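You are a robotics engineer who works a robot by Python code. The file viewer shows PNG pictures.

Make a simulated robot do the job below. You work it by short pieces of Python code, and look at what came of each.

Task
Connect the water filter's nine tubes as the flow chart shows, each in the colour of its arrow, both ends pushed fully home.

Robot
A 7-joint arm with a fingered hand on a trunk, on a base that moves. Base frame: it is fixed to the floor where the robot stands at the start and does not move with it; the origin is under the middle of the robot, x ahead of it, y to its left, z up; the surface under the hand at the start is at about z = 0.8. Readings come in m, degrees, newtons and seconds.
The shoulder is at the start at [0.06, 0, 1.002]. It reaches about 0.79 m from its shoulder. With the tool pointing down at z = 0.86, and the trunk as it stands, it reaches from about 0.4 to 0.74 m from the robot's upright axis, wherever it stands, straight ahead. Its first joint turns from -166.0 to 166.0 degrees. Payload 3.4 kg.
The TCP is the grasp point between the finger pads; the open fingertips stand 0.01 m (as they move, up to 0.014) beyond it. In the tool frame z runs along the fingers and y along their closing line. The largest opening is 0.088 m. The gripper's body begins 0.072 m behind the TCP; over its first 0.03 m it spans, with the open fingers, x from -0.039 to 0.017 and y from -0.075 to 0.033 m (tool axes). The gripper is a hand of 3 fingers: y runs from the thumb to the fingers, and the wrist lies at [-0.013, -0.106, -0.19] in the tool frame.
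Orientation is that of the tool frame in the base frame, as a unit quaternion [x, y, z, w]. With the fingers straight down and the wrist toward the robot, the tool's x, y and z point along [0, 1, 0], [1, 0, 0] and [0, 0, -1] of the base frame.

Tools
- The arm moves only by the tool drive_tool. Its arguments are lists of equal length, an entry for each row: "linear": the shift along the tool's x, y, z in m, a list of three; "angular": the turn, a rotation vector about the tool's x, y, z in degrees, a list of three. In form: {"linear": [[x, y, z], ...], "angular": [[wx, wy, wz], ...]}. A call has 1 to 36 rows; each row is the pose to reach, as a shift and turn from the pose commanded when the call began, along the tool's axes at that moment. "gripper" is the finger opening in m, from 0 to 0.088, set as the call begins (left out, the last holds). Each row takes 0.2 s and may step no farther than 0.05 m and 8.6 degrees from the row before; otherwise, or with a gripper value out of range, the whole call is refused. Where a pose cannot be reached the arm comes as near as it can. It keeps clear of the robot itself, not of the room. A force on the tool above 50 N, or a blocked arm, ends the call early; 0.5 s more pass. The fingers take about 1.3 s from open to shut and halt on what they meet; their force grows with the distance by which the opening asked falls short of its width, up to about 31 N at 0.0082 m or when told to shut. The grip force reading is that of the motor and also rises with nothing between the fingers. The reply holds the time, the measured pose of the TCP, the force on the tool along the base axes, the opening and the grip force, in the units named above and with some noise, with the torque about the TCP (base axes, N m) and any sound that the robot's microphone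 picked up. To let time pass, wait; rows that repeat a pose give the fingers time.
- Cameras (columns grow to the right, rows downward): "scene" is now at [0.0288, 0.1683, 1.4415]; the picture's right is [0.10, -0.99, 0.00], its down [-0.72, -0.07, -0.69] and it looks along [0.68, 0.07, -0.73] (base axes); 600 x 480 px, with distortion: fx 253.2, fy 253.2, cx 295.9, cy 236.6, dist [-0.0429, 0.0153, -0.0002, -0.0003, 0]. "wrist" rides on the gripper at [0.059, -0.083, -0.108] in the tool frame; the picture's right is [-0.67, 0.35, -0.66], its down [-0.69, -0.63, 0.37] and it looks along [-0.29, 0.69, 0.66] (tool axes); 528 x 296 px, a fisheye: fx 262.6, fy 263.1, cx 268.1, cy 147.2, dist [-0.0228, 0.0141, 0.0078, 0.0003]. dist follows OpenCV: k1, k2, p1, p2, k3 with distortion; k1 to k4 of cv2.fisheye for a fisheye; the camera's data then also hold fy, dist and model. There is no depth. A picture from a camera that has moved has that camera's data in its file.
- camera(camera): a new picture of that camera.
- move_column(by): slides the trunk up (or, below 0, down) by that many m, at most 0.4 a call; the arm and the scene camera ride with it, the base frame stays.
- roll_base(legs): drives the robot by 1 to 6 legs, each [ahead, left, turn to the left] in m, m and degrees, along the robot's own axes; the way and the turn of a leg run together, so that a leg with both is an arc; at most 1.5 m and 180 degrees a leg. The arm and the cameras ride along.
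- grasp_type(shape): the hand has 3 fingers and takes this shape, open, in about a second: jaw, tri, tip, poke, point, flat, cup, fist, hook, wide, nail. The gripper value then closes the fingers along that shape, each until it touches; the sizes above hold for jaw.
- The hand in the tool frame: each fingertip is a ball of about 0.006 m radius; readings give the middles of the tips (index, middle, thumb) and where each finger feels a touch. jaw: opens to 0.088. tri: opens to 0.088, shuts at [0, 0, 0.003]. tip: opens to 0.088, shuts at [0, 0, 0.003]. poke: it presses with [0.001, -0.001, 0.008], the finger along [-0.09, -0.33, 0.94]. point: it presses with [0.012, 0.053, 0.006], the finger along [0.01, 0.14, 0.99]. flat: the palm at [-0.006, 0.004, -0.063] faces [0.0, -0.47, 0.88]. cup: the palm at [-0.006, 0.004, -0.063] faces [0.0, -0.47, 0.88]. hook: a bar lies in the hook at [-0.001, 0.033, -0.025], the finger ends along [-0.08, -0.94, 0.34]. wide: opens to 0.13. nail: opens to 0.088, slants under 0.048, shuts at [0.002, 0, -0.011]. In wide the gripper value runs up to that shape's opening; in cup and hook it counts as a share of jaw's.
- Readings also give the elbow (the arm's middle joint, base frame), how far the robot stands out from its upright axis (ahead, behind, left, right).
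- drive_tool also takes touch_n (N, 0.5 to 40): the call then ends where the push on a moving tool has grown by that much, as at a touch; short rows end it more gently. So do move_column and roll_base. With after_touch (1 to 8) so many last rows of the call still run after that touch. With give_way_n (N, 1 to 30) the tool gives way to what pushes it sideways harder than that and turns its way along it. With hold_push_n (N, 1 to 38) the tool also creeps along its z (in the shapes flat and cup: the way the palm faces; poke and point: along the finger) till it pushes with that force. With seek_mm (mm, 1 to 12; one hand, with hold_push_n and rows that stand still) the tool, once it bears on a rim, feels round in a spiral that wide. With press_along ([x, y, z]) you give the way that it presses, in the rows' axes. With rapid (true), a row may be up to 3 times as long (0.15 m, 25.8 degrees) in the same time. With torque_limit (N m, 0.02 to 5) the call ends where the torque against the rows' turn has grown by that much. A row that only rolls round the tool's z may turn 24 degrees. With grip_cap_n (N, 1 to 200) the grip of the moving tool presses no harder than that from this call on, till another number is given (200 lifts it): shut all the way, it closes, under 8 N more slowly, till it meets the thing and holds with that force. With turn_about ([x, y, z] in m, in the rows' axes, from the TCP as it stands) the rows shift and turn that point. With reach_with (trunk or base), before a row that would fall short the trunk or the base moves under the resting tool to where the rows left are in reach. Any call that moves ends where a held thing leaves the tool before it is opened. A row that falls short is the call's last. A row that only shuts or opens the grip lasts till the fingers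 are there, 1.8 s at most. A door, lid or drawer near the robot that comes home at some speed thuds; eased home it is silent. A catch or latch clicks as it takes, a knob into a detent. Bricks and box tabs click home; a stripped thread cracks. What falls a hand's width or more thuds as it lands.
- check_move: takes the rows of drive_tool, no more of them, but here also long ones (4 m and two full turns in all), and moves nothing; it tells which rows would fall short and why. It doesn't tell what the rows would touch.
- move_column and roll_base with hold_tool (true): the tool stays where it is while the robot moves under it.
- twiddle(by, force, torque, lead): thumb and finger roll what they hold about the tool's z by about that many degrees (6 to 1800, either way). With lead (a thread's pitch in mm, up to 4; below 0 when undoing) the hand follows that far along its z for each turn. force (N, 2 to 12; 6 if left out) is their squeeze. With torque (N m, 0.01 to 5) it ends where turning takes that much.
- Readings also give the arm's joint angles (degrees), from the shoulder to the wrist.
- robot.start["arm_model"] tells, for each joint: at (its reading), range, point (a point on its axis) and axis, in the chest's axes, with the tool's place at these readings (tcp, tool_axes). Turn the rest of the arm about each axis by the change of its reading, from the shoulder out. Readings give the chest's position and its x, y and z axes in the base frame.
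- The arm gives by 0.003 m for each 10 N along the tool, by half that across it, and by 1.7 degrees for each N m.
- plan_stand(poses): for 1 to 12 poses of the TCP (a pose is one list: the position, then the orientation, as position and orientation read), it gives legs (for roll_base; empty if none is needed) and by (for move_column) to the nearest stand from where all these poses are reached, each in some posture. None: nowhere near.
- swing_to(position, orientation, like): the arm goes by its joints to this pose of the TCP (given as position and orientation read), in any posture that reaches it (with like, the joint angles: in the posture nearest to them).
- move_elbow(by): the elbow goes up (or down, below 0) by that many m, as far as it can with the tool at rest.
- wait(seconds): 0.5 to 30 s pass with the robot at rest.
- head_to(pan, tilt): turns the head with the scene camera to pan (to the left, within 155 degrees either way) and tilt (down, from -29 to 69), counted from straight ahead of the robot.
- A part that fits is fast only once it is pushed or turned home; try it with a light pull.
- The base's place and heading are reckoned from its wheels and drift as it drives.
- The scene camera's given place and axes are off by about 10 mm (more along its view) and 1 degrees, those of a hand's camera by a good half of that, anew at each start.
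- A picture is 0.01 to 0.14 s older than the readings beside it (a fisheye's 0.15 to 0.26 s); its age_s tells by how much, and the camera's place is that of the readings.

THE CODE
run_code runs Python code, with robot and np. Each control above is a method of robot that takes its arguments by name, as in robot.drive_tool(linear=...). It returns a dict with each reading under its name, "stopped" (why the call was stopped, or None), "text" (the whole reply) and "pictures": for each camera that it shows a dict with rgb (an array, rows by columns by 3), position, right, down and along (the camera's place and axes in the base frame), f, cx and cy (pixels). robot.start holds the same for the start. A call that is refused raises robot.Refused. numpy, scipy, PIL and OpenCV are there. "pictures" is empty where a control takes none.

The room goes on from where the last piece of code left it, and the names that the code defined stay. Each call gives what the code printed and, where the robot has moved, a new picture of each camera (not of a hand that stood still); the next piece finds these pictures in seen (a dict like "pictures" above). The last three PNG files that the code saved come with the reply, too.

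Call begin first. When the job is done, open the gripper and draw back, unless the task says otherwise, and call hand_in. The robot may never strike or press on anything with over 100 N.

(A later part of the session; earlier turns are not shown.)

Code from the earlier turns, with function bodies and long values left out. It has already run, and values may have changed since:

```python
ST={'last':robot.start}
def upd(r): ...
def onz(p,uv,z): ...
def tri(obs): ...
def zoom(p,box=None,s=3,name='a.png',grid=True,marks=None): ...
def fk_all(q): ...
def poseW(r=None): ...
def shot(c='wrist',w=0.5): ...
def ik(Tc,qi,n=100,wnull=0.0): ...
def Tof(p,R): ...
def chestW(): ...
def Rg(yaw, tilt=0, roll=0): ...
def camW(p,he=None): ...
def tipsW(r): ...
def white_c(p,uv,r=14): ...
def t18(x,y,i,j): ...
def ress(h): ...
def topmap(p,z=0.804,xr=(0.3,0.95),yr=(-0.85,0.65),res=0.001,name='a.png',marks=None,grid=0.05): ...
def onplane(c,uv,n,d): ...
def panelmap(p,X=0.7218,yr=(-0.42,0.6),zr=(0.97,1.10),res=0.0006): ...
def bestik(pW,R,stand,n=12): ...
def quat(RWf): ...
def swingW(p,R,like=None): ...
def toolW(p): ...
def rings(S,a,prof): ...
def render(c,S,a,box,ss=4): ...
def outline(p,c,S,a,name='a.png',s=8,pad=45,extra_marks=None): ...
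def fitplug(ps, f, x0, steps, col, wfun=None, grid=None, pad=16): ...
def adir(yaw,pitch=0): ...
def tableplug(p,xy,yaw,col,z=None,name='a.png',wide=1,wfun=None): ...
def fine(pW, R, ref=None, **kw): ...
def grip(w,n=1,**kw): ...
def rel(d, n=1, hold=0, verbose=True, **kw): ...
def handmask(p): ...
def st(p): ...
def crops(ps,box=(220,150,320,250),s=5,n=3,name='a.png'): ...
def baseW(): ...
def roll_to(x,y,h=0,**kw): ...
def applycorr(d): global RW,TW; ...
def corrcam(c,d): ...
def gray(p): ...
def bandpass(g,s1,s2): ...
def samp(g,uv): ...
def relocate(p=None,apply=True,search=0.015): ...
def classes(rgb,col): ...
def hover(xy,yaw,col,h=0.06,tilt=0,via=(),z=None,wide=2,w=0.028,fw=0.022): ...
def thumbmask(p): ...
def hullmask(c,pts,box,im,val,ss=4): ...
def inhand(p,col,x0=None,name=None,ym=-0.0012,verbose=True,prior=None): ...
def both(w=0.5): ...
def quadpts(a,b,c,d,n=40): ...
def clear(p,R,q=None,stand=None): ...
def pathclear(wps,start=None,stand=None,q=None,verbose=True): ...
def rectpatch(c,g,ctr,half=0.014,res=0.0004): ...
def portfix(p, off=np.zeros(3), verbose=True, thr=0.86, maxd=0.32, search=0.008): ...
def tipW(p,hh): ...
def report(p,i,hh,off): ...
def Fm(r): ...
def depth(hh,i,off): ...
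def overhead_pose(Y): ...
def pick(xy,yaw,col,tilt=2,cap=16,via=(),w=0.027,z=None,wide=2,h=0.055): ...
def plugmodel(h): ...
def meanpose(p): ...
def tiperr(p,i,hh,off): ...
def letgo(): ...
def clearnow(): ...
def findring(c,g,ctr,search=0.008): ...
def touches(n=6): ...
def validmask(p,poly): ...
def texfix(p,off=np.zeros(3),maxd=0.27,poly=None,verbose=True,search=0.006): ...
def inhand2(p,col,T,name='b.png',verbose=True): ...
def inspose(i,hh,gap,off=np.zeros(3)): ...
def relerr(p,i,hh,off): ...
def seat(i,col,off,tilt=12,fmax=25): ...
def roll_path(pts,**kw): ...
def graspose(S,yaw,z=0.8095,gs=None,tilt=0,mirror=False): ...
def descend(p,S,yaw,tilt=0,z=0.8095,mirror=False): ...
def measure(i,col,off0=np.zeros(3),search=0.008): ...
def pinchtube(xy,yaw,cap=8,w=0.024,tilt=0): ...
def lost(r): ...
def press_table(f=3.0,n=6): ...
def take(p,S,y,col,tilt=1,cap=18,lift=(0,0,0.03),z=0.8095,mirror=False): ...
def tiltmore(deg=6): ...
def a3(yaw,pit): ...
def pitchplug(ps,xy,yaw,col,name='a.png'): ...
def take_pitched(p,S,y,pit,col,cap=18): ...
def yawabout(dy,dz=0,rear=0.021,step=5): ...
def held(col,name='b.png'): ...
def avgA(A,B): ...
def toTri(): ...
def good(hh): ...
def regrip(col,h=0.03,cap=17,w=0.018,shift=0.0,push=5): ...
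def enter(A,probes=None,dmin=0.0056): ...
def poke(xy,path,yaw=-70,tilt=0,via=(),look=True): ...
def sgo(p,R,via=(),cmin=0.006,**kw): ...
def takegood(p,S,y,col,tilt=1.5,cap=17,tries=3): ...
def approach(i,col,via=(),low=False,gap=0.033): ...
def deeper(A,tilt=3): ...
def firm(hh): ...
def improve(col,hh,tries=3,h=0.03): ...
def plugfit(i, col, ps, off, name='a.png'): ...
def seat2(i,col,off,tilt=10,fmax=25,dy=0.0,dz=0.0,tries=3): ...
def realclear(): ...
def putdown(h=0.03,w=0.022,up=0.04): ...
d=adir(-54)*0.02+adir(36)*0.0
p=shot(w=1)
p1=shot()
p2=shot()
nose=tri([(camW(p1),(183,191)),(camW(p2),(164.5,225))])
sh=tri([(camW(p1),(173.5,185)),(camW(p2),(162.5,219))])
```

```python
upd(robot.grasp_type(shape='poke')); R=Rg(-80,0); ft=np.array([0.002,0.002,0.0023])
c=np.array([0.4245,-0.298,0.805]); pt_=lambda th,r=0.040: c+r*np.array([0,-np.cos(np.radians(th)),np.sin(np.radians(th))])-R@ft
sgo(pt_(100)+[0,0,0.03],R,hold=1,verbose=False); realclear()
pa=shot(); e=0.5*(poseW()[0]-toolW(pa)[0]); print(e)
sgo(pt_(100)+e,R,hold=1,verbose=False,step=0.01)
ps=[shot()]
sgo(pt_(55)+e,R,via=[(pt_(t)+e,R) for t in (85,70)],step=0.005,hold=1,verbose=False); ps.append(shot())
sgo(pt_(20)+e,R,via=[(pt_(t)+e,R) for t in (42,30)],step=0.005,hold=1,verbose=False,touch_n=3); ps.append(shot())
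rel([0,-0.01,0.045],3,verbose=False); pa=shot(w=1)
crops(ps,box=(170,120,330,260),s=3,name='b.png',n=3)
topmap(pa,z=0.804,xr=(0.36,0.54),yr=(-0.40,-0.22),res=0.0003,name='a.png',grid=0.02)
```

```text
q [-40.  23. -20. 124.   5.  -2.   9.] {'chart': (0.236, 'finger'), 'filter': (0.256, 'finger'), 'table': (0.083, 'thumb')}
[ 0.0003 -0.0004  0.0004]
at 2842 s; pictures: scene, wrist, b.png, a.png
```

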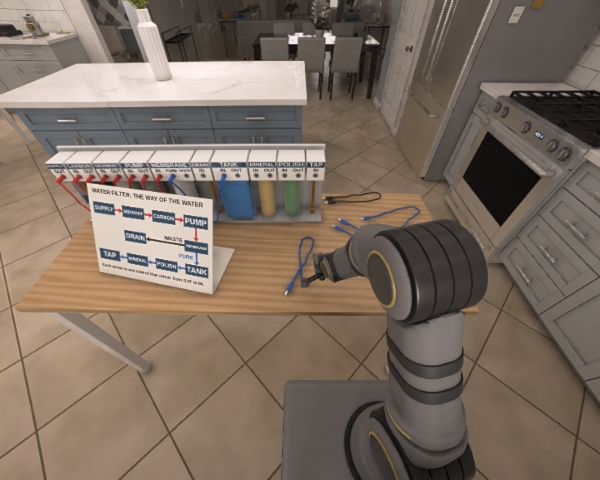

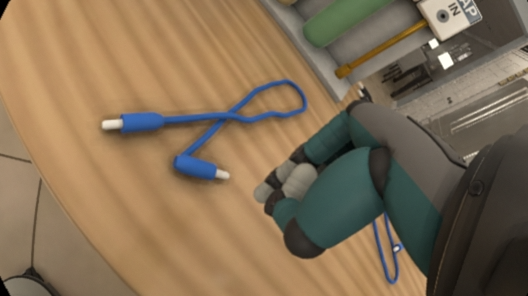

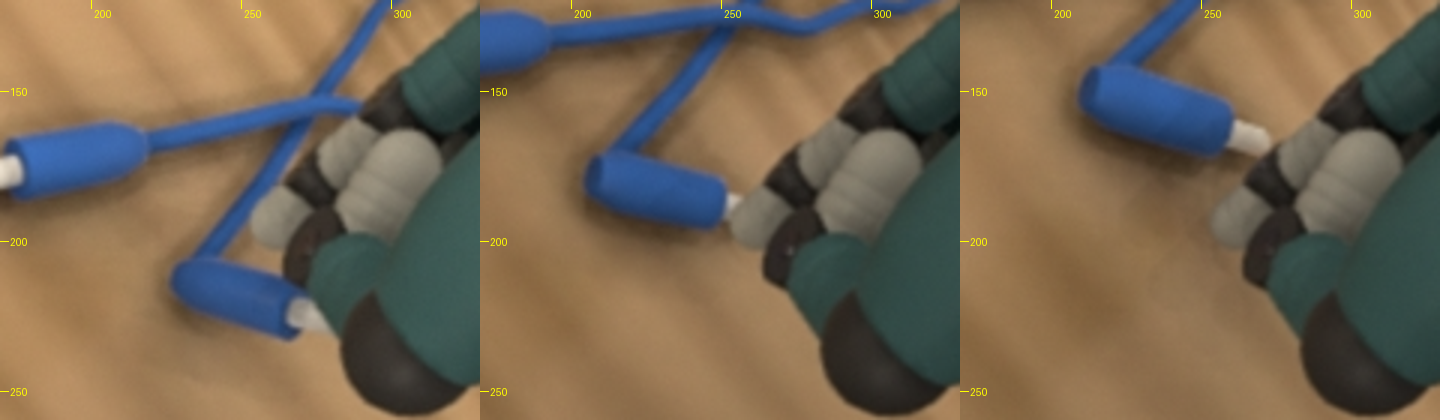

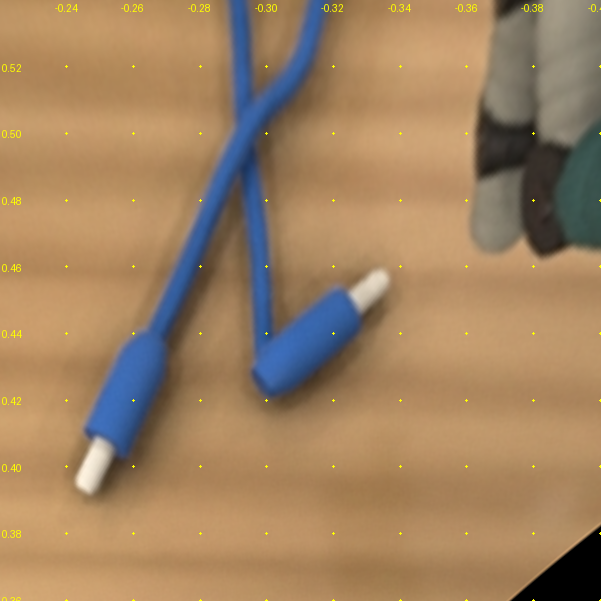

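```python
pa=poke((0.456,-0.2855),[(0.468,-0.25),(0.475,-0.215)],yaw=-70,tilt=0)
```

```text
clear {'chart': (np.float64(0.155), 'camera', [0.47, -0.22, 0.81]), 'filter': (np.float64(0.201), 'finger', [0.47, -0.22, 0.81]), 'table': (np.float64(0.014), 'thumb', [0.47, -0.22, 0.81])} ik err 0.000 margin 23 [-33.  45.  -8. 102.  -2.  -3.  11.]
t=2847.1 W=[ 0.4552 -0.2879  0.8079] F=[-0.3  1.   0.7] w=0.0003 ff=0.0 ['touch: [[0.0038, 0.0024, 0.0089], -, -]', "stopped in row 6: the force on the tool changed by as much as was asked; the commanded pose now lies on the row's line, as far along as the tool got"]
at 2855 s; pictures: scene, wrist, b.png, a.png
```

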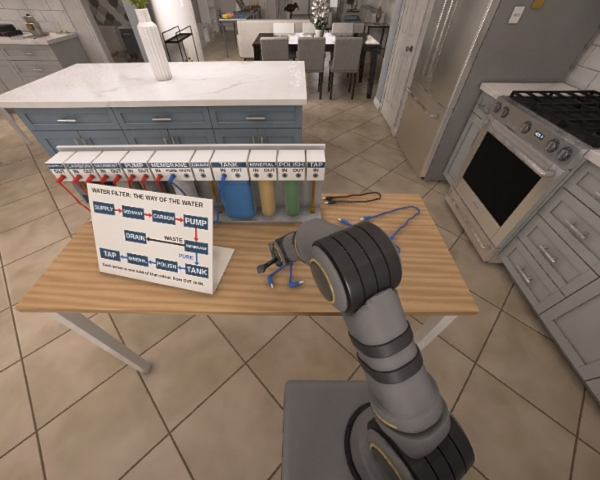

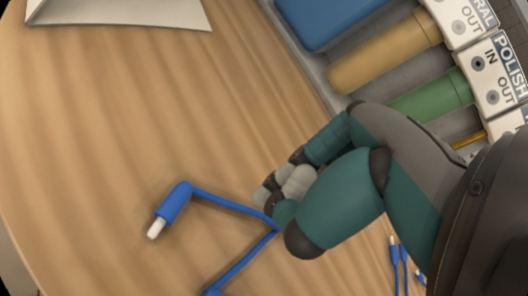

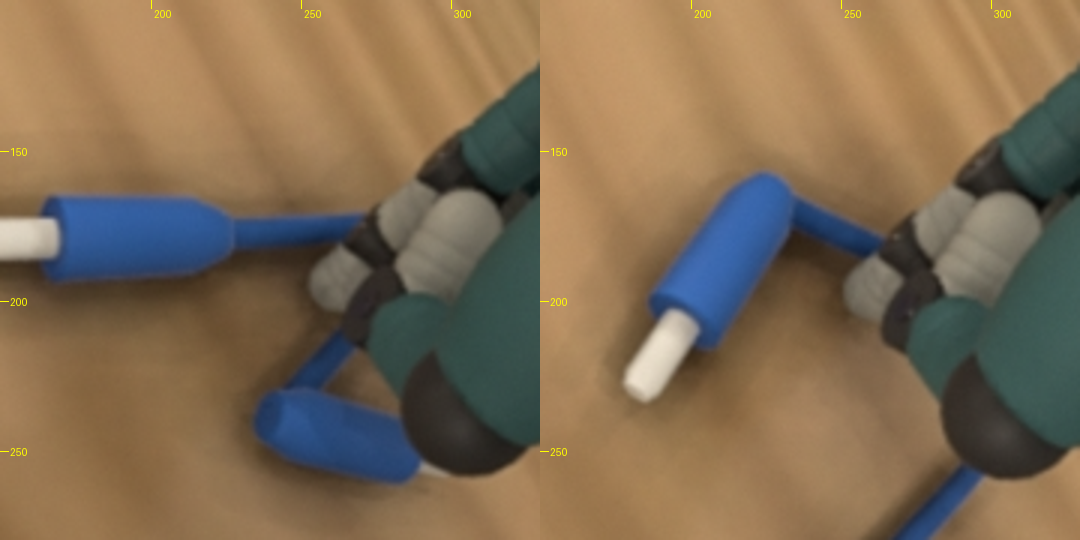

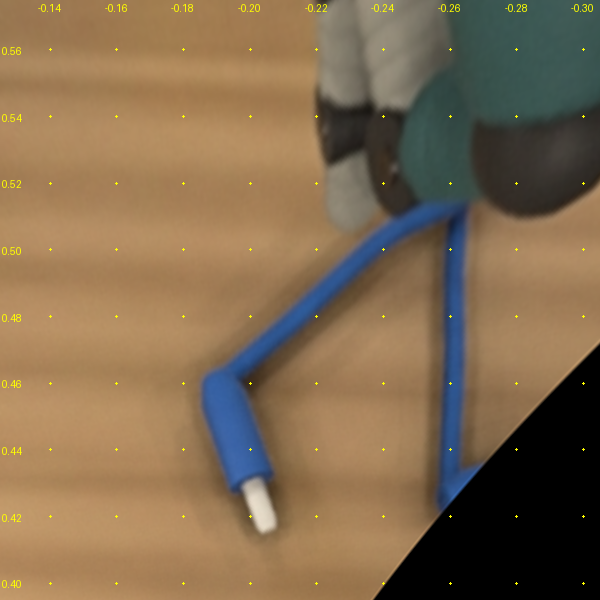

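```python
upd(robot.grasp_type(shape='tri')); grip(0.023)
sgo(np.array([0.465,-0.29,0.87]),Rg(-65,0),hold=1,verbose=False); p1=shot()
sgo(np.array([0.47,-0.25,0.87]),Rg(-15,0),hold=1,verbose=False); p2=shot()
topmap(p1,z=0.804,xr=(0.36,0.56),yr=(-0.35,-0.15),res=0.0003,name='a.png',grid=0.02)
topmap(p2,z=0.804,xr=(0.36,0.56),yr=(-0.35,-0.15),res=0.0003,name='b.png',grid=0.02)
```

```text
t=2858.5 p=[ 0.5279 -0.018   0.8595] F=[-0.8, 0.8, 0.0] w=0.0218 ff=0.0 q=[-32.8, 36.6, -8.0, 103.6, -1.8, 3.3, 9.9] stopped=None [[0.0067, 0.0163, 0.0024], [-0.0085, 0.0167, 0.003], [0.0004, -0.0154, 0.0028]] ['mean force: [0.07, 0.1, 0.08]', "joints allow a turn about the tool's z of: [110.0, -110.0]"]
at 2863 s; pictures: scene, wrist, a.png, b.png
```

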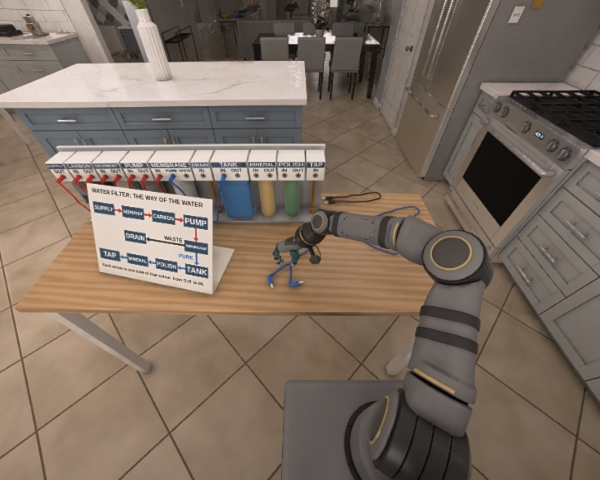

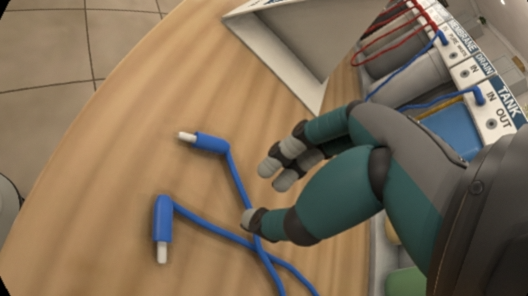

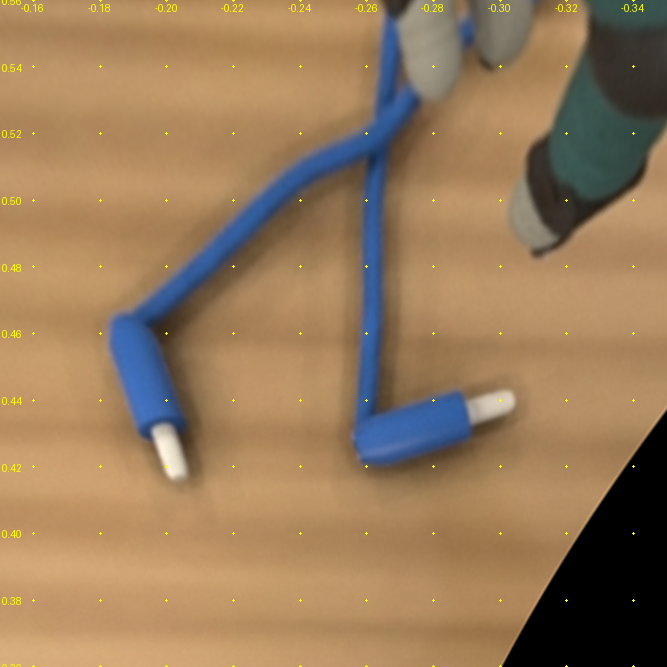

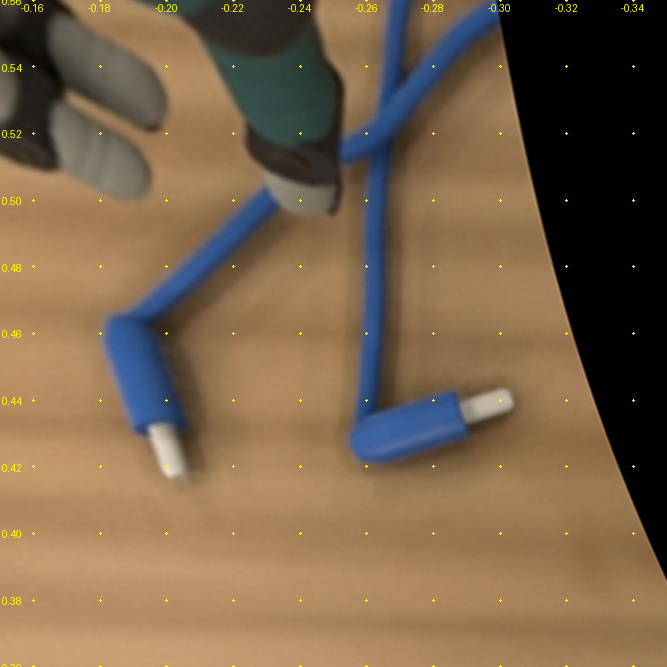

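```python
S,y,pit=pitchplug([p1,p2],(0.4355,-0.29),-75,'b')
p,S,y=hover(S[:2],y,'b',h=0.045,tilt=1.5,w=0.021)
hh=take(p,S+0.0005*adir(y),y-3,'b',tilt=1.5,cap=17); realclear()
```

```text
[ 0.4352 -0.2885  0.8063] [-71.2731  -4.4513] 695.308837890625
t=2865.2 p=[ 0.5272 -0.1055  0.8539] F=[0.0, 0.0, 0.4] w=0.0216 ff=0.1 q=[-18.5, 28.0, -1.0, 120.0, 0.9, -5.2, -2.4] stopped=None err mm [ 2.   0.5 -0.6] deg 0.1 ["joints allow a turn about the tool's z of: [190.0, -190.0]"]
plug [ 0.4352 -0.2891  0.8063] yaw -72.3 loss 468.7
{'chart': (0.215, 'camera'), 'filter': (0.242, 'finger'), 'table': (0.015, 'thumb')}
  lateral err [-0.8  1.2] h 0.0130
t=2869.1 W=[ 0.4296 -0.2793  0.8099] F=[0.7 0.6 0.9] w=0.0217 ff=0.2 ['touch: [-, -, [0.0037, -0.0194, 0.0096]]', "stopped in row 6: the force on the tool changed by as much as was asked; the commanded pose now lies on the row's line, as far along as the tool got"]
  on table z 0.8100 Fz 2.7 [[0.011, 0.0167, 0.0104], None, [0.0039, -0.0205, 0.0104]]
  t=2874.8 w=0.0146 ff=17.1 ti
  in hand: shoulder -11.8 z 3.8 pitch -0.2 kink 75 | touch y 1.7 z 2.4 yaw 1.5 pitch -3.8 tip [-27.7   1.    2.6] loss 47
  q [-34.  32. -13. 120.  12.  -7.  -1.] {'chart': (0.218, 'finger'), 'filter': (0.25, 'finger'), 'table': (0.043, 'thumb')}
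at 2875 s; pictures: scene, wrist, a.png, b.png
```

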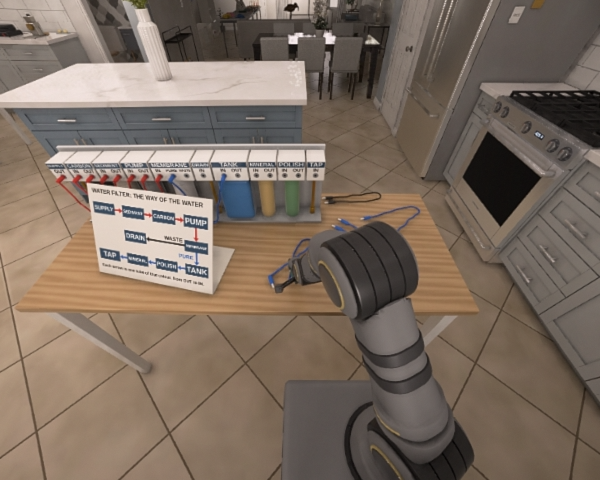

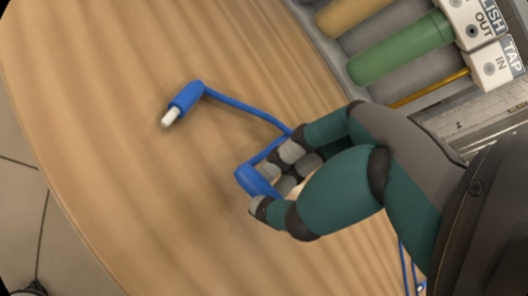

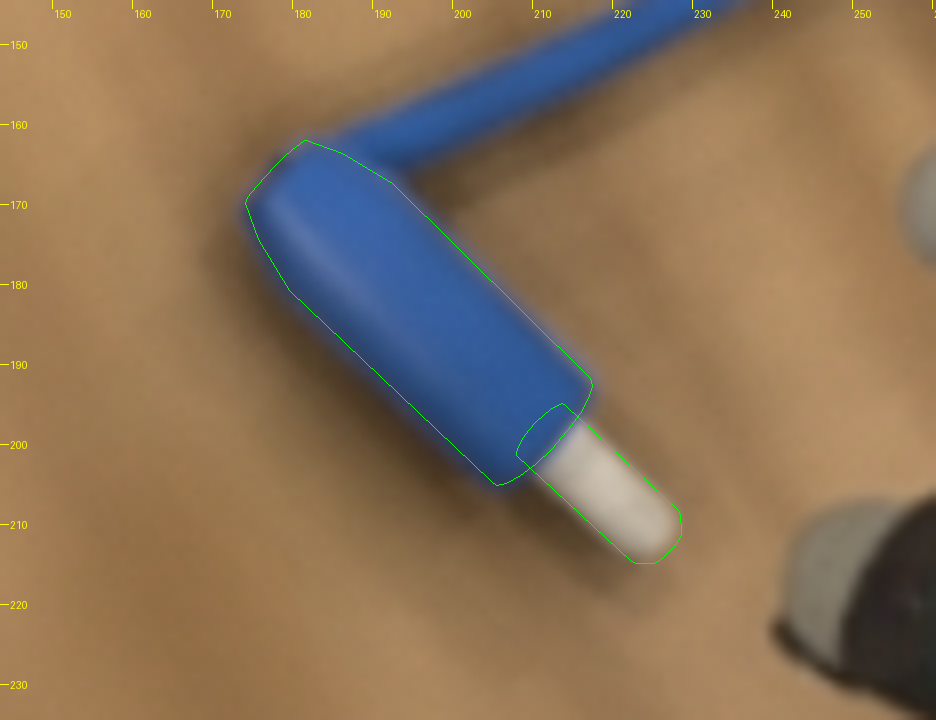

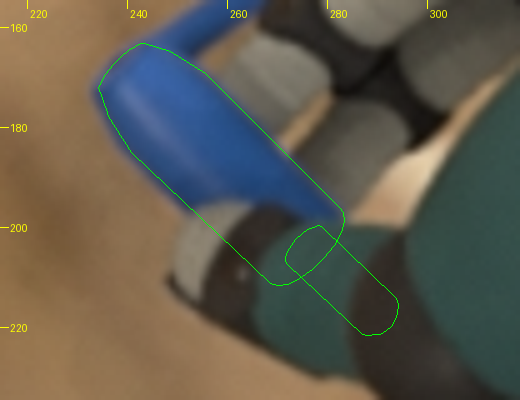

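```python
yawabout(-12)
hh=regrip('b',h=0.03,cap=17,w=0.02)
hh=improve('b',hh); realclear()
```

```text
on table z 0.8091 Fz 2.8 [[0.0098, 0.015, 0.0087], None, None]
  closed w 0.01 [[0.0073, 0.0105, 0.0035], [-0.0058, 0.0106, 0.0034], [-0.0001, -0.0101, 0.0024]]
  t=2885.3 w=0.0092 ff=16.8 ti
  in hand: shoulder -12.9 z 3.6 pitch -1.0 kink 77 | touch y 0.3 z 2.7 yaw 3.9 pitch 0.0 tip [-28.8  -1.6   2.6] loss 18
  grip good
  q [-57.  36. -32. 120.  27.  -3.   4.] {'chart': (0.199, 'camera'), 'filter': (0.253, 'finger'), 'table': (0.044, 'thumb')}
at 2885 s; pictures: scene, wrist, b.png
```

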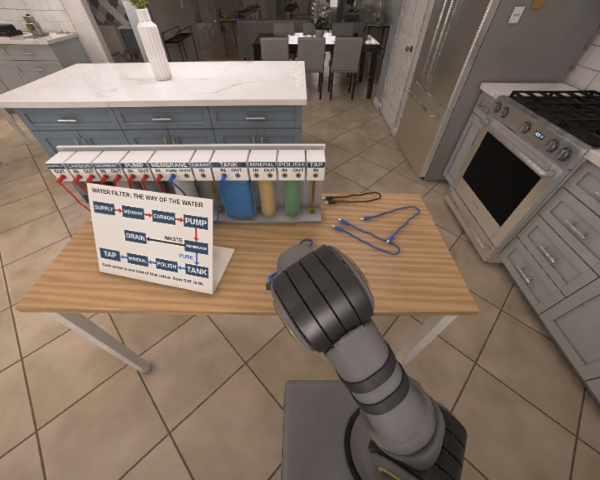

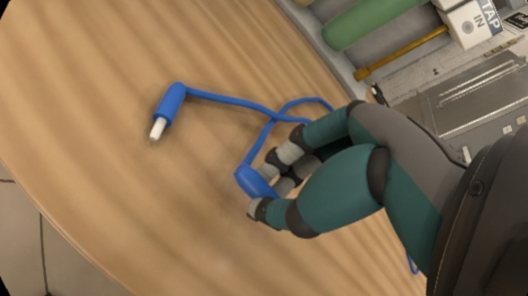

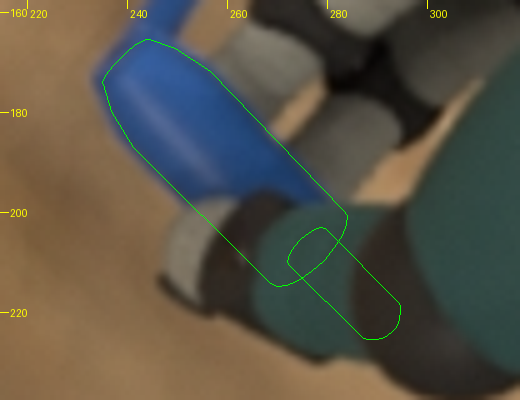

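```python
R=poseW()[1]
sgo(np.array([0.52,-0.29,1.03]),R,via=[(np.array([0.46,-0.28,0.91]),R)],step=0.01,hold=1); realclear()
hh=held('b')
p=shot(); zoom(p,s=2,name='a.png')
```

```text
t=2890.3 p=[ 0.5975 -0.0696  1.0292] F=[0.3, -0.3, -0.1] w=0.0092 ff=16.8 q=[-57.5, 28.7, -49.7, 91.3, 19.4, 33.9, 3.1] stopped=None err mm [ 0.2 -2.3 -0.8] deg 0.0 ['touch: [[0.0063, 0.007, 0.003], [-0.0082, 0.0078, 0.003], [-0.0009, -0.006, 0.0011]]', "joints allow a turn about the tool's z of: [90.0, -100.0]"]
  q [-58.  29. -50.  91.  19.  34.   3.] {'chart': (0.203, 'camera'), 'filter': (0.155, 'finger'), 'table': (0.235, 'thumb')}
  t=2892.7 w=0.0084 ff=17.3 ti
  in hand: shoulder -13.5 z 3.7 pitch -2.5 kink -103 | touch y 0.4 z 2.5 yaw 4.4 pitch 6.1 tip [-29.4  -1.9   2.5] loss 34
at 2894 s; pictures: scene, wrist, b.png, a.png
```

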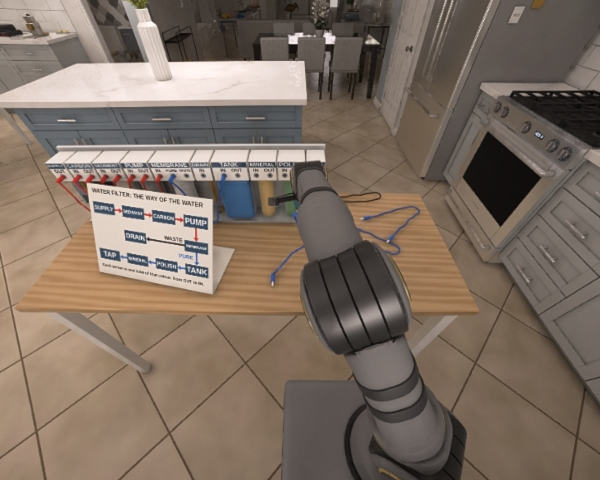

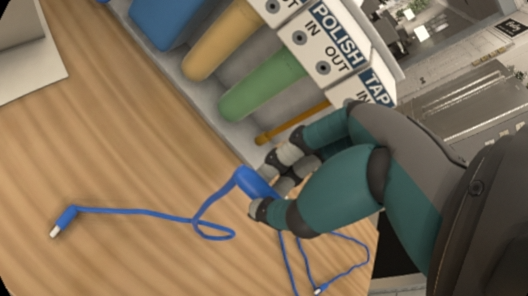

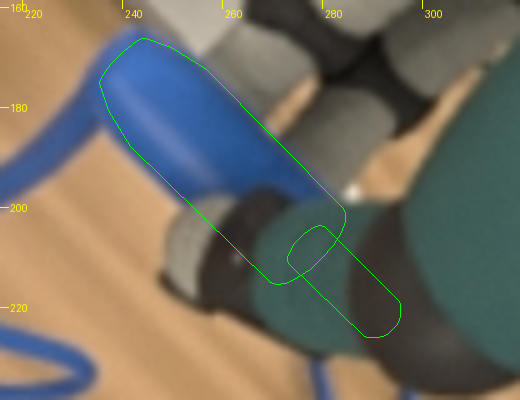

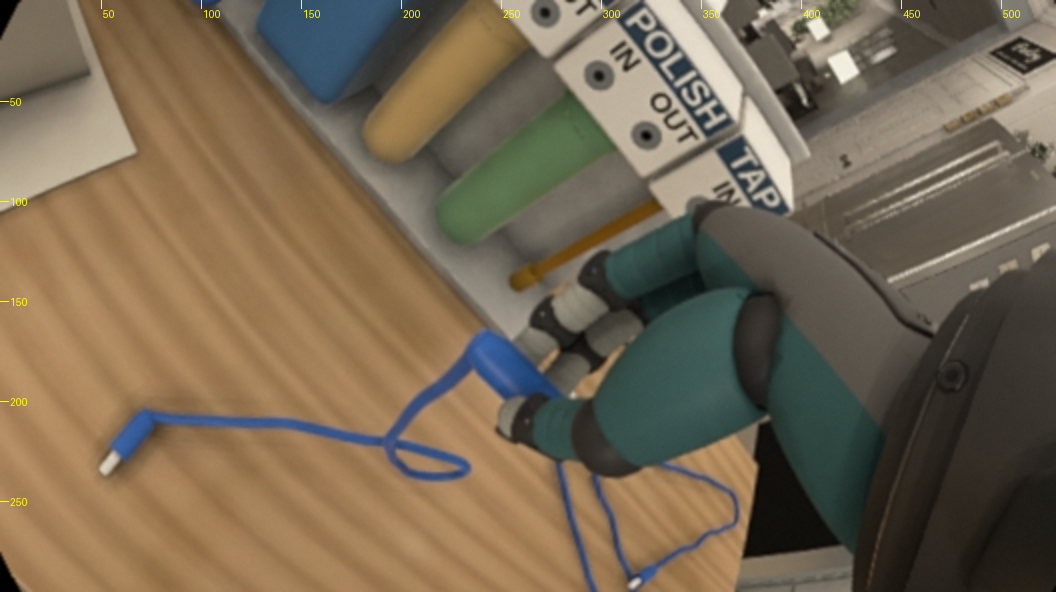

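```python
sgo(np.array([0.51,-0.29,1.07]),Rg(-40,0),step=0.01,astep=5,hold=1,verbose=False); realclear()
sgo(np.array([0.51,-0.29,1.09]),Rg(0,0),step=0.01,astep=5,hold=1,verbose=False); realclear()
r=roll_to(0.08,-0.40,0,hold_tool=True); realclear()
sgo(np.array([0.53,-0.26,1.28]),Rg(0,0),step=0.01,hold=1,verbose=False); realclear()
upd(robot.wait(seconds=2))
hh=held('b')
p=relocate(); zoom(p,(200,100,420,380),s=3,name='a.png')
```

```text
q [-25.  25. -22.  80.  42.  54. -62.] {'chart': (0.2, 'finger'), 'filter': (0.174, 'finger'), 'table': (0.276, 'thumb')}
  q [-12.  44. -15.  46.  47.  90. -88.] {'chart': (0.203, 'finger'), 'filter': (0.198, 'tip'), 'table': (0.293, 'thumb')}
base [ 0.0842 -0.4002 -0.001 ] stopped None ['touch: [[0.0084, 0.0085, 0.0025], [-0.0071, 0.0065, 0.0029], [-0.0002, -0.0057, 0.0036]]'] w 0.0084
  q [ -15.    9.  -16.   96.   41.   79. -100.] {'chart': (0.203, 'finger'), 'filter': (0.193, 'tip'), 'table': (0.295, 'thumb')}
  q [-11.  24. -13.  39.  46. 110. -71.] {'chart': (0.282, 'tip'), 'filter': (0.266, 'tip'), 'table': (0.429, 'forearm')}
  t=2912.4 w=0.0101 ff=17.0 ti
  in hand: shoulder -12.7 z 3.5 pitch -0.8 kink -99 | touch y 0.9 z 2.7 yaw 3.5 pitch 0.0 tip [-28.6  -0.9   2.7] loss 46
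relocate [-0.0008 -0.0008 -0.0168] scores [0.96 0.74 0.96 0.98 0.98 0.96 0.89 0.94 0.94 0.91 0.88 0.89]
base [ 0.0834 -0.4011 -0.0156]
at 2914 s; pictures: scene, wrist, b.png, a.png
```

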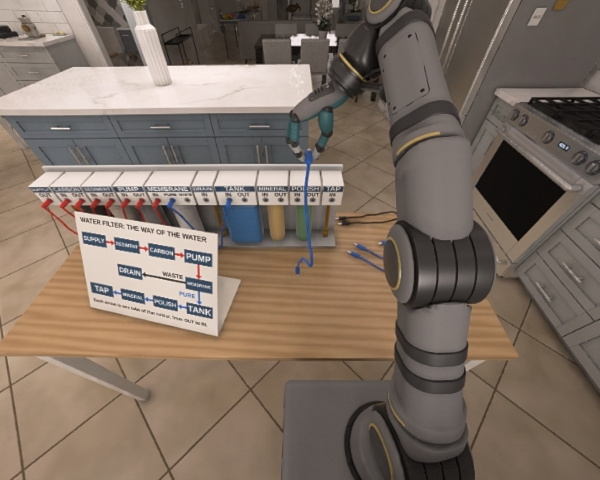

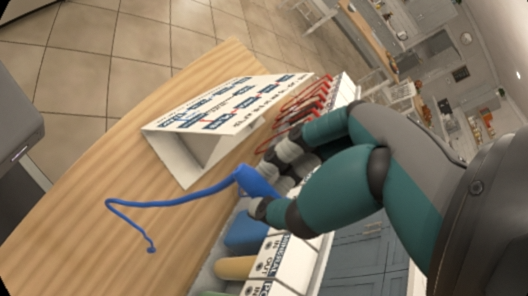

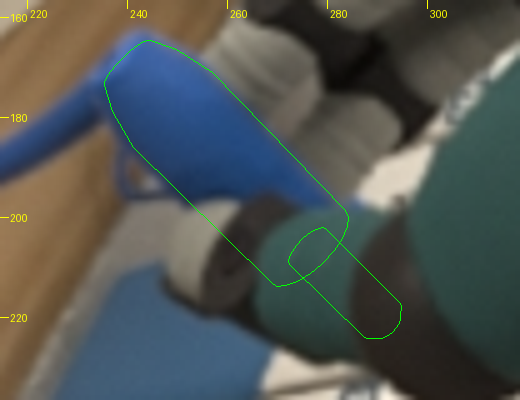

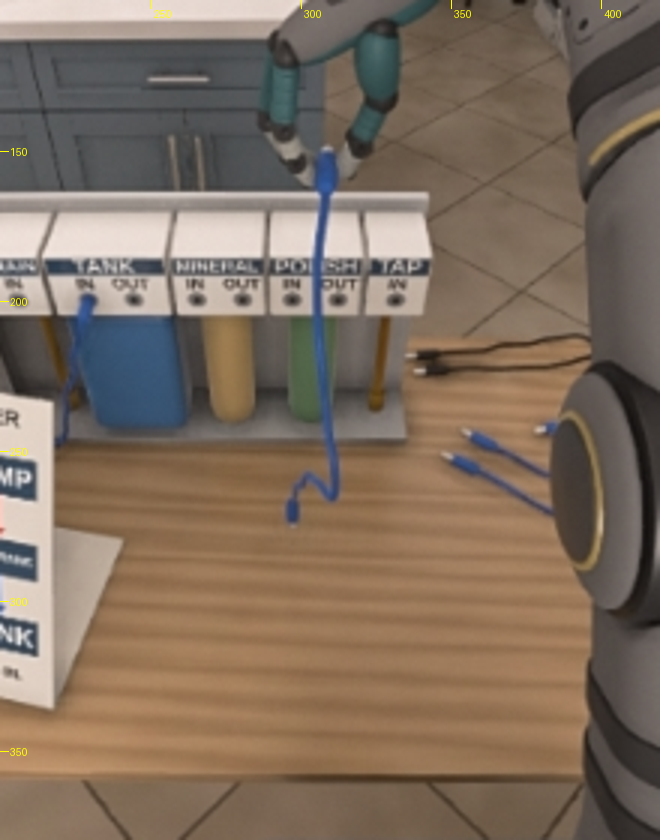

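```python
ims=[]
for P in ([0.53,-0.27,1.22],[0.54,-0.23,1.16],[0.57,-0.19,1.11]):
    sgo(np.array(P),Rg(0,0),step=0.008,hold=1,verbose=False)
    ims.append(shot('scene')); realclear()
r=upd(robot.move_elbow(by=-0.08)); realclear(); print(r['elbow'],r['width'])
crops(ims,box=(230,130,390,350),s=3,name='a.png',n=3)
```

```text
q [-13.  15. -13.  64.  41.  98. -82.] {'chart': (0.25, 'tip'), 'filter': (0.227, 'tip'), 'table': (0.426, 'thumb')}
  q [-17.  16. -10.  74.  40.  86. -84.] {'chart': (0.18, 'finger'), 'filter': (0.185, 'tip'), 'table': (0.365, 'thumb')}
  q [-19.  24.  -8.  72.  40.  79. -84.] {'chart': (0.121, 'finger'), 'filter': (0.142, 'tip'), 'table': (0.316, 'thumb')}
  q [-59.  56. -92.  72.  96. 110. -97.] {'chart': (0.121, 'finger'), 'filter': (0.142, 'tip'), 'table': (0.316, 'thumb')}
[0.3593, -0.1035, 1.2164] 0.0086
at 2930 s; pictures: scene, wrist, a.png
```

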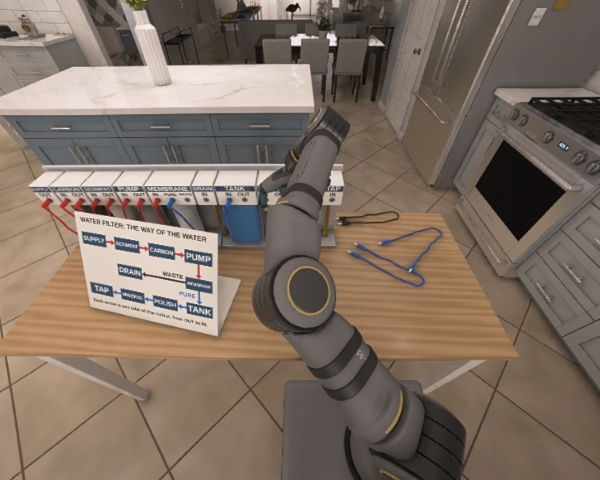

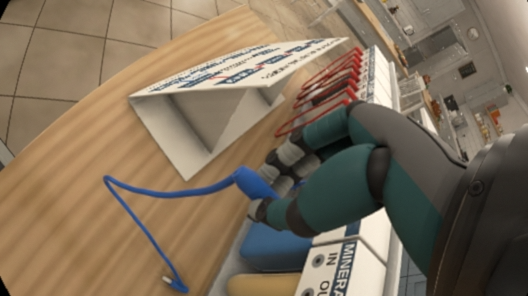

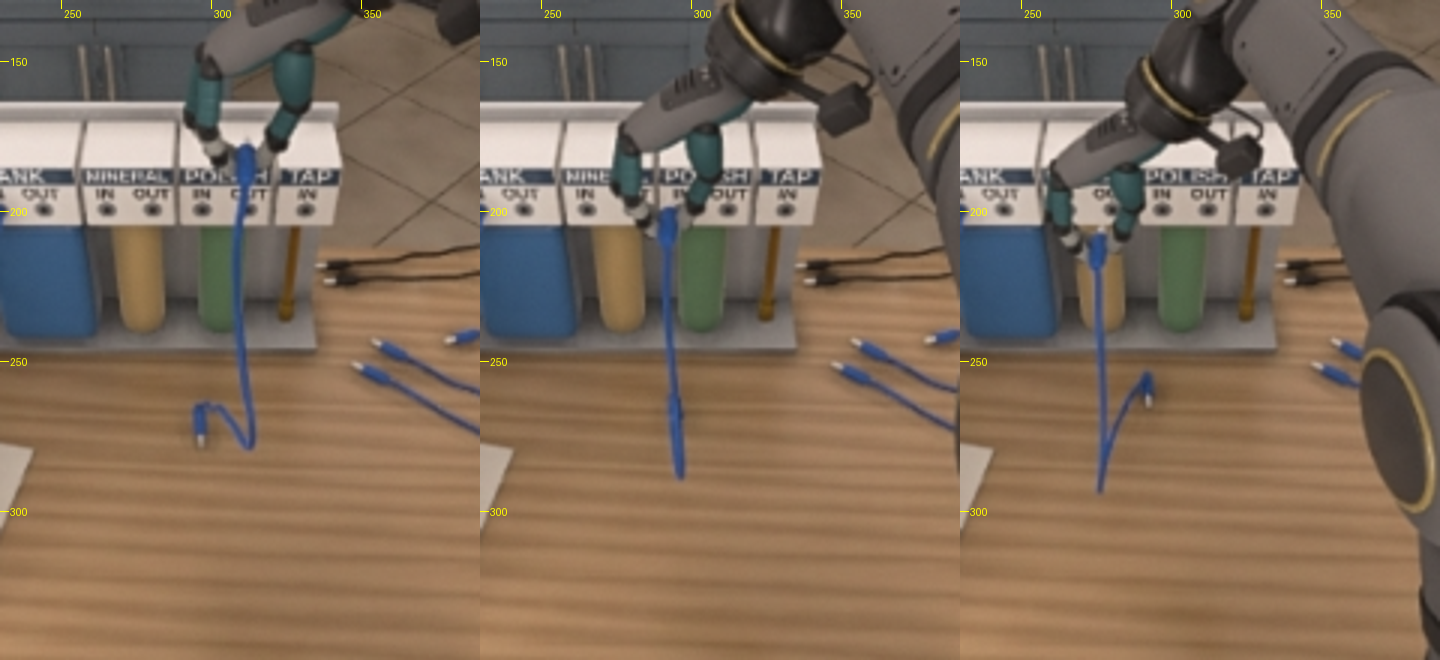

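```python
r=upd(robot.move_elbow(by=0.09)); realclear()
sgo(np.array([0.51,-0.27,1.27]),Rg(0,0),via=[(np.array([0.55,-0.23,1.19]),Rg(0,0))],step=0.01,hold=1,verbose=False); realclear()
q0=np.array(ST['last']['joint angles']); Si=np.linalg.inv(chestW()); P,R=poseW()
q1,e=ik(Si@Tof(P,R),np.array([35,45,85,60,-15,100,-57.]),n=100); print(q1.round(0),e)
for t in np.linspace(0,1,6):
    T,pts,_=fk_all(q0+(q1-q0)*t); print((chestW()@T)[:3,3].round(3),(chestW()@T)[:3,2].round(2))
```

```text
q [-35.  27. -31.  72.  50.  83. -88.] {'chart': (0.121, 'finger'), 'filter': (0.142, 'tip'), 'table': (0.316, 'thumb')}
  q [-26.  17. -32.  53.  49. 108. -78.] {'chart': (0.282, 'tip'), 'filter': (0.272, 'tip'), 'table': (0.474, 'thumb')}
[  63.   79.   90.   44.   34.  115. -162.] 0.00016555033530132732
[ 0.375 -0.17   1.343] [-0.  0. -1.]
[ 0.384 -0.124  1.281] [-0.06 -0.33 -0.94]
[ 0.405 -0.111  1.23 ] [-0.11 -0.51 -0.85]
[ 0.434 -0.126  1.21 ] [-0.12 -0.51 -0.85]
[ 0.473 -0.174  1.226] [-0.1  -0.34 -0.94]
[ 0.511 -0.27   1.269] [ 0. -0. -1.]
at 2938 s; pictures: scene, wrist
```

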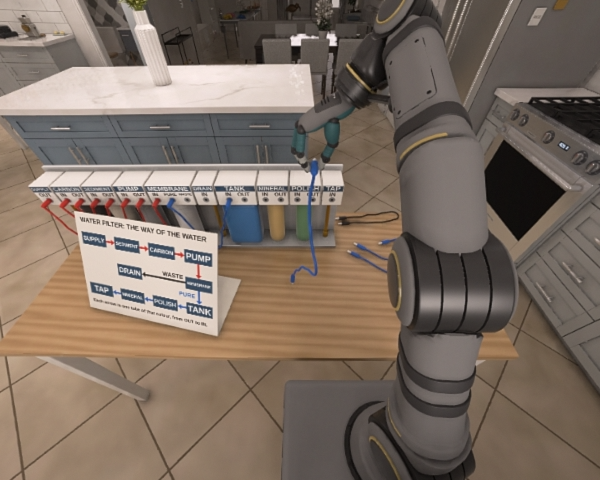

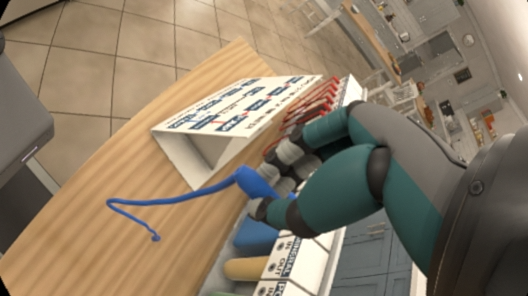

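```python
r=upd(robot.wait(seconds=0.5)); print(r['text'])
q0=np.array(r['joint angles']); T,pts,_=fk_all(q0); print((chestW()@T).round(3)); print(poseW()[0]); print(chestW().round(3))
```

```text
time: 2940.0
position: [0.5821, -0.0513, 1.2692]
orientation: [-0.194, 0.981, 0.0, 0.001]
wrist_force: [-0.5, 0.7, -1.3]
mean force: [-0.2, 0.01, -0.53]
ft_torque: [0.01, -0.02, 0.0]
width: 0.0095
finger_force: 16.5
shape: tri
fingertips: [[0.0067, 0.0114, 0.0022], [-0.0087, 0.01, 0.0022], [-0.0001, -0.0098, 0.0032]]
touch: [[0.0069, 0.0075, 0.0032], [-0.0074, 0.0072, 0.002], [-0.0013, -0.006, 0.0023]]
joint angles: [-25.5, 17.4, -32.1, 53.4, 49.1, 108.2, -78.3]
elbow: [0.377, -0.2469, 1.3173]
trunk travel left (down, up): [-0.548, 0.042]
robot x, y, heading: [0.2366, -0.336, 22.0]
stands out: [0.481, 0.275, 0.259, 0.281]
chest position: [0.2368, -0.3329, 1.0725]
chest axes: [[0.9262, 0.3769, 0.0003], [-0.3769, 0.9262, -0.0007], [-0.0005, 0.0005, 1.0]]
head pan, tilt: [0.1, 48.0]
[[ 0.     1.    -0.001  0.375]
 [ 1.    -0.     0.    -0.17 ]
 [ 0.    -0.001 -1.     1.343]
 [ 0.     0.     0.     1.   ]]
[ 0.5111 -0.2704  1.2692]
[[ 1.     0.    -0.     0.085]
 [-0.     1.     0.001 -0.401]
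 [ 0.    -0.001  1.     1.072]
 [ 0.     0.     0.     1.   ]]
at 2940 s; pictures: scene, wrist
```

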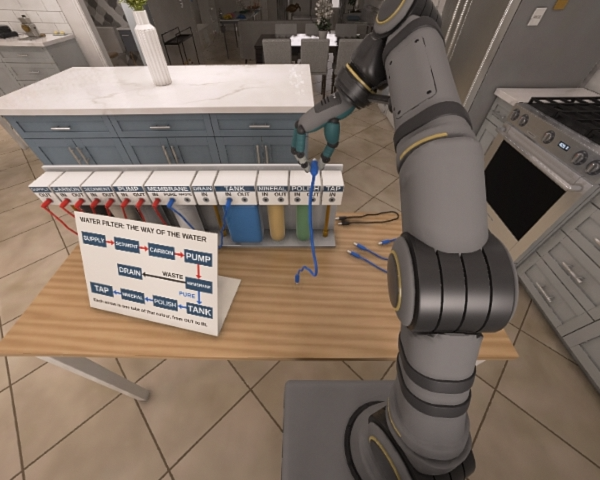

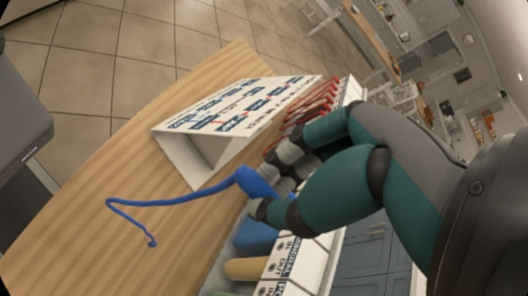

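```python
am=robot.start['arm_model']; print(type(am), list(am.keys()) if isinstance(am,dict) else am[0])
js=am['joints'] if isinstance(am,dict) and 'joints' in am else None
q0=np.array([j['at'] for j in js]) if js else np.array(am['at'])
print(q0)
qc=np.array(ST['last']['joint angles']); T,pts,_=fk_all(qc); print((chestW()@T)[:3,3],poseW()[0])
Si=np.linalg.inv(chestW()); P,R=poseW()
for g in ([35,45,85,60,-15,100,-57.],[45,30,60,55,0,105,-65.]):
    q1,e=ik(Si@Tof(P,R),np.array(g),n=100); print(q1.round(0),e)
    for t in np.linspace(0,1,5):
        T,pts,_=fk_all(qc+(q1-qc)*t); print('  ',(chestW()@T)[:3,3].round(3),(chestW()@T)[:3,2].round(2))
```

```text
<class 'dict'> ['at', 'range', 'point', 'axis', 'slides', 'tcp', 'tool_axes']
[-57.39  -5.45   2.77  62.56 -31.81 100.56  47.91]
[ 0.5126 -0.27    1.2677] [ 0.5111 -0.2704  1.2692]
[ 40.  36.  92.  54. -10.  99. -52.] 1.6565923314847205e-05
   [ 0.513 -0.27   1.268] [-0.  0. -1.]
   [ 0.519 -0.254  1.217] [-0.15 -0.1  -0.98]
   [ 0.519 -0.246  1.198] [-0.2  -0.13 -0.97]
   [ 0.517 -0.249  1.215] [-0.15 -0.1  -0.98]
   [ 0.511 -0.27   1.269] [ 0. -0. -1.]
[ 37.  25.  69.  54.   9.  99. -61.] 4.984313504954636e-05
   [ 0.513 -0.27   1.268] [-0.  0. -1.]
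   [ 0.519 -0.265  1.24 ] [-0.08 -0.04 -1.  ]
   [ 0.521 -0.262  1.23 ] [-0.11 -0.05 -0.99]
   [ 0.518 -0.264  1.24 ] [-0.09 -0.03 -1.  ]
   [ 0.511 -0.27   1.269] [ 0. -0. -1.]
at 2940 s; pictures: none, as the robot has not moved
```

```python
r=swingW(np.array([0.51,-0.27,1.28]),Rg(0,0),like=[40,36,92,54,-10,99,-52]); realclear()
upd(robot.wait(seconds=2))
hh=held('b'); ps=shot('scene'); pw=shot()
zoom(ps,(200,100,420,380),s=3,name='a.png')
```

```text
Traceback (most recent call last):
  File "code290", line 1, in <module>
    r=swingW(np.array([0.51,-0.27,1.28]),Rg(0,0),like=[40,36,92,54,-10,99,-52]); realclear()
  File "code21", line 5, in swingW
    r=upd(robot.swing_to(position=w2b(p).tolist(),orientation=quat(R),**kw)); print(brief(r),extra(r)); return r
          ~~~~~~~~~~~~~~^^^^^^^^^^^^^^^^^^^^^^^^^^^^^^^^^^^^^^^^^^^^^^^^^^^
Refused: it found no way there; nothing moved
at 2940 s; pictures: scene, wrist
```

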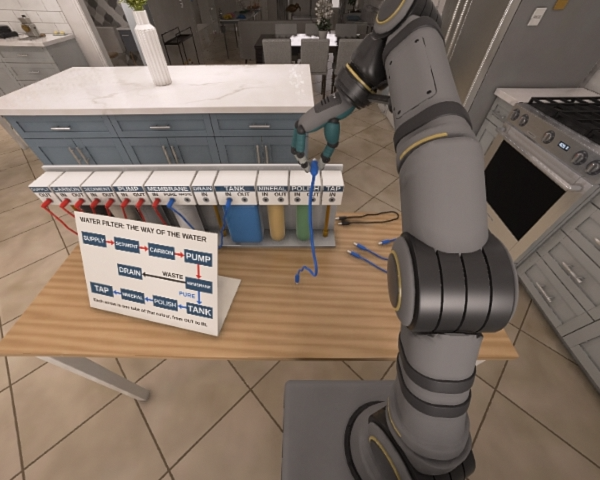

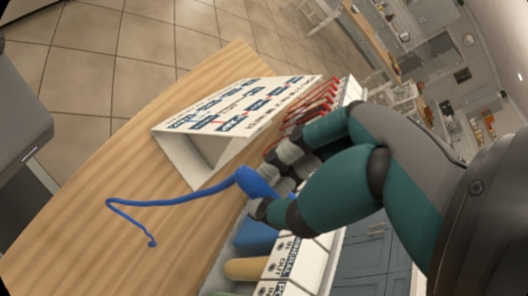

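```python
for like in ([20,17,38,54,25,102,-68],[40,36,92,54,-10,99,-52]):
    try: r=swingW(np.array([0.51,-0.27,1.275]),Rg(0,0),like=like); realclear()
    except robot.Refused as ex: print(ex)
upd(robot.wait(seconds=2))
hh=held('b'); ps=shot('scene'); pw=shot()
zoom(ps,(200,100,420,380),s=3,name='a.png')
```

```text
t=2942.3 p=[ 0.5813 -0.0508  1.2751] F=[-0.1, -0.2, 0.4] w=0.0095 ff=17.3 q=[22.1, 19.1, 40.7, 51.6, 23.5, 101.8, -67.2] stopped=None ['touch: [[0.0076, 0.0086, 0.0024], [-0.0093, 0.0075, 0.0039], [-0.0009, -0.0059, 0.002]]']
  q [ 22.  19.  41.  52.  24. 102. -67.] {'chart': (0.286, 'tip'), 'filter': (0.277, 'tip'), 'table': (0.479, 'forearm')}
t=2944.1 p=[ 0.581  -0.0522  1.2755] F=[-1.0, 0.2, -1.1] w=0.0095 ff=17.0 q=[38.4, 35.1, 88.8, 51.3, -8.2, 99.9, -52.2] stopped=None ['touch: [[0.0085, 0.0082, 0.0022], [-0.0091, 0.0086, 0.0029], [-0.0012, -0.0051, 0.0018]]']
  q [ 38.  35.  89.  51.  -8. 100. -52.] {'chart': (0.287, 'tip'), 'filter': (0.278, 'tip'), 'table': (0.418, 'forearm')}
  t=2947.5 w=0.0089 ff=17.1 ti
  in hand: shoulder -13.9 z 4.1 pitch 1.0 kink -99 | touch y 0.5 z 2.7 yaw 4.4 pitch -0.4 tip [-29.8  -1.8   3.5] loss 44
at 2949 s; pictures: scene, wrist, b.png, a.png
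```

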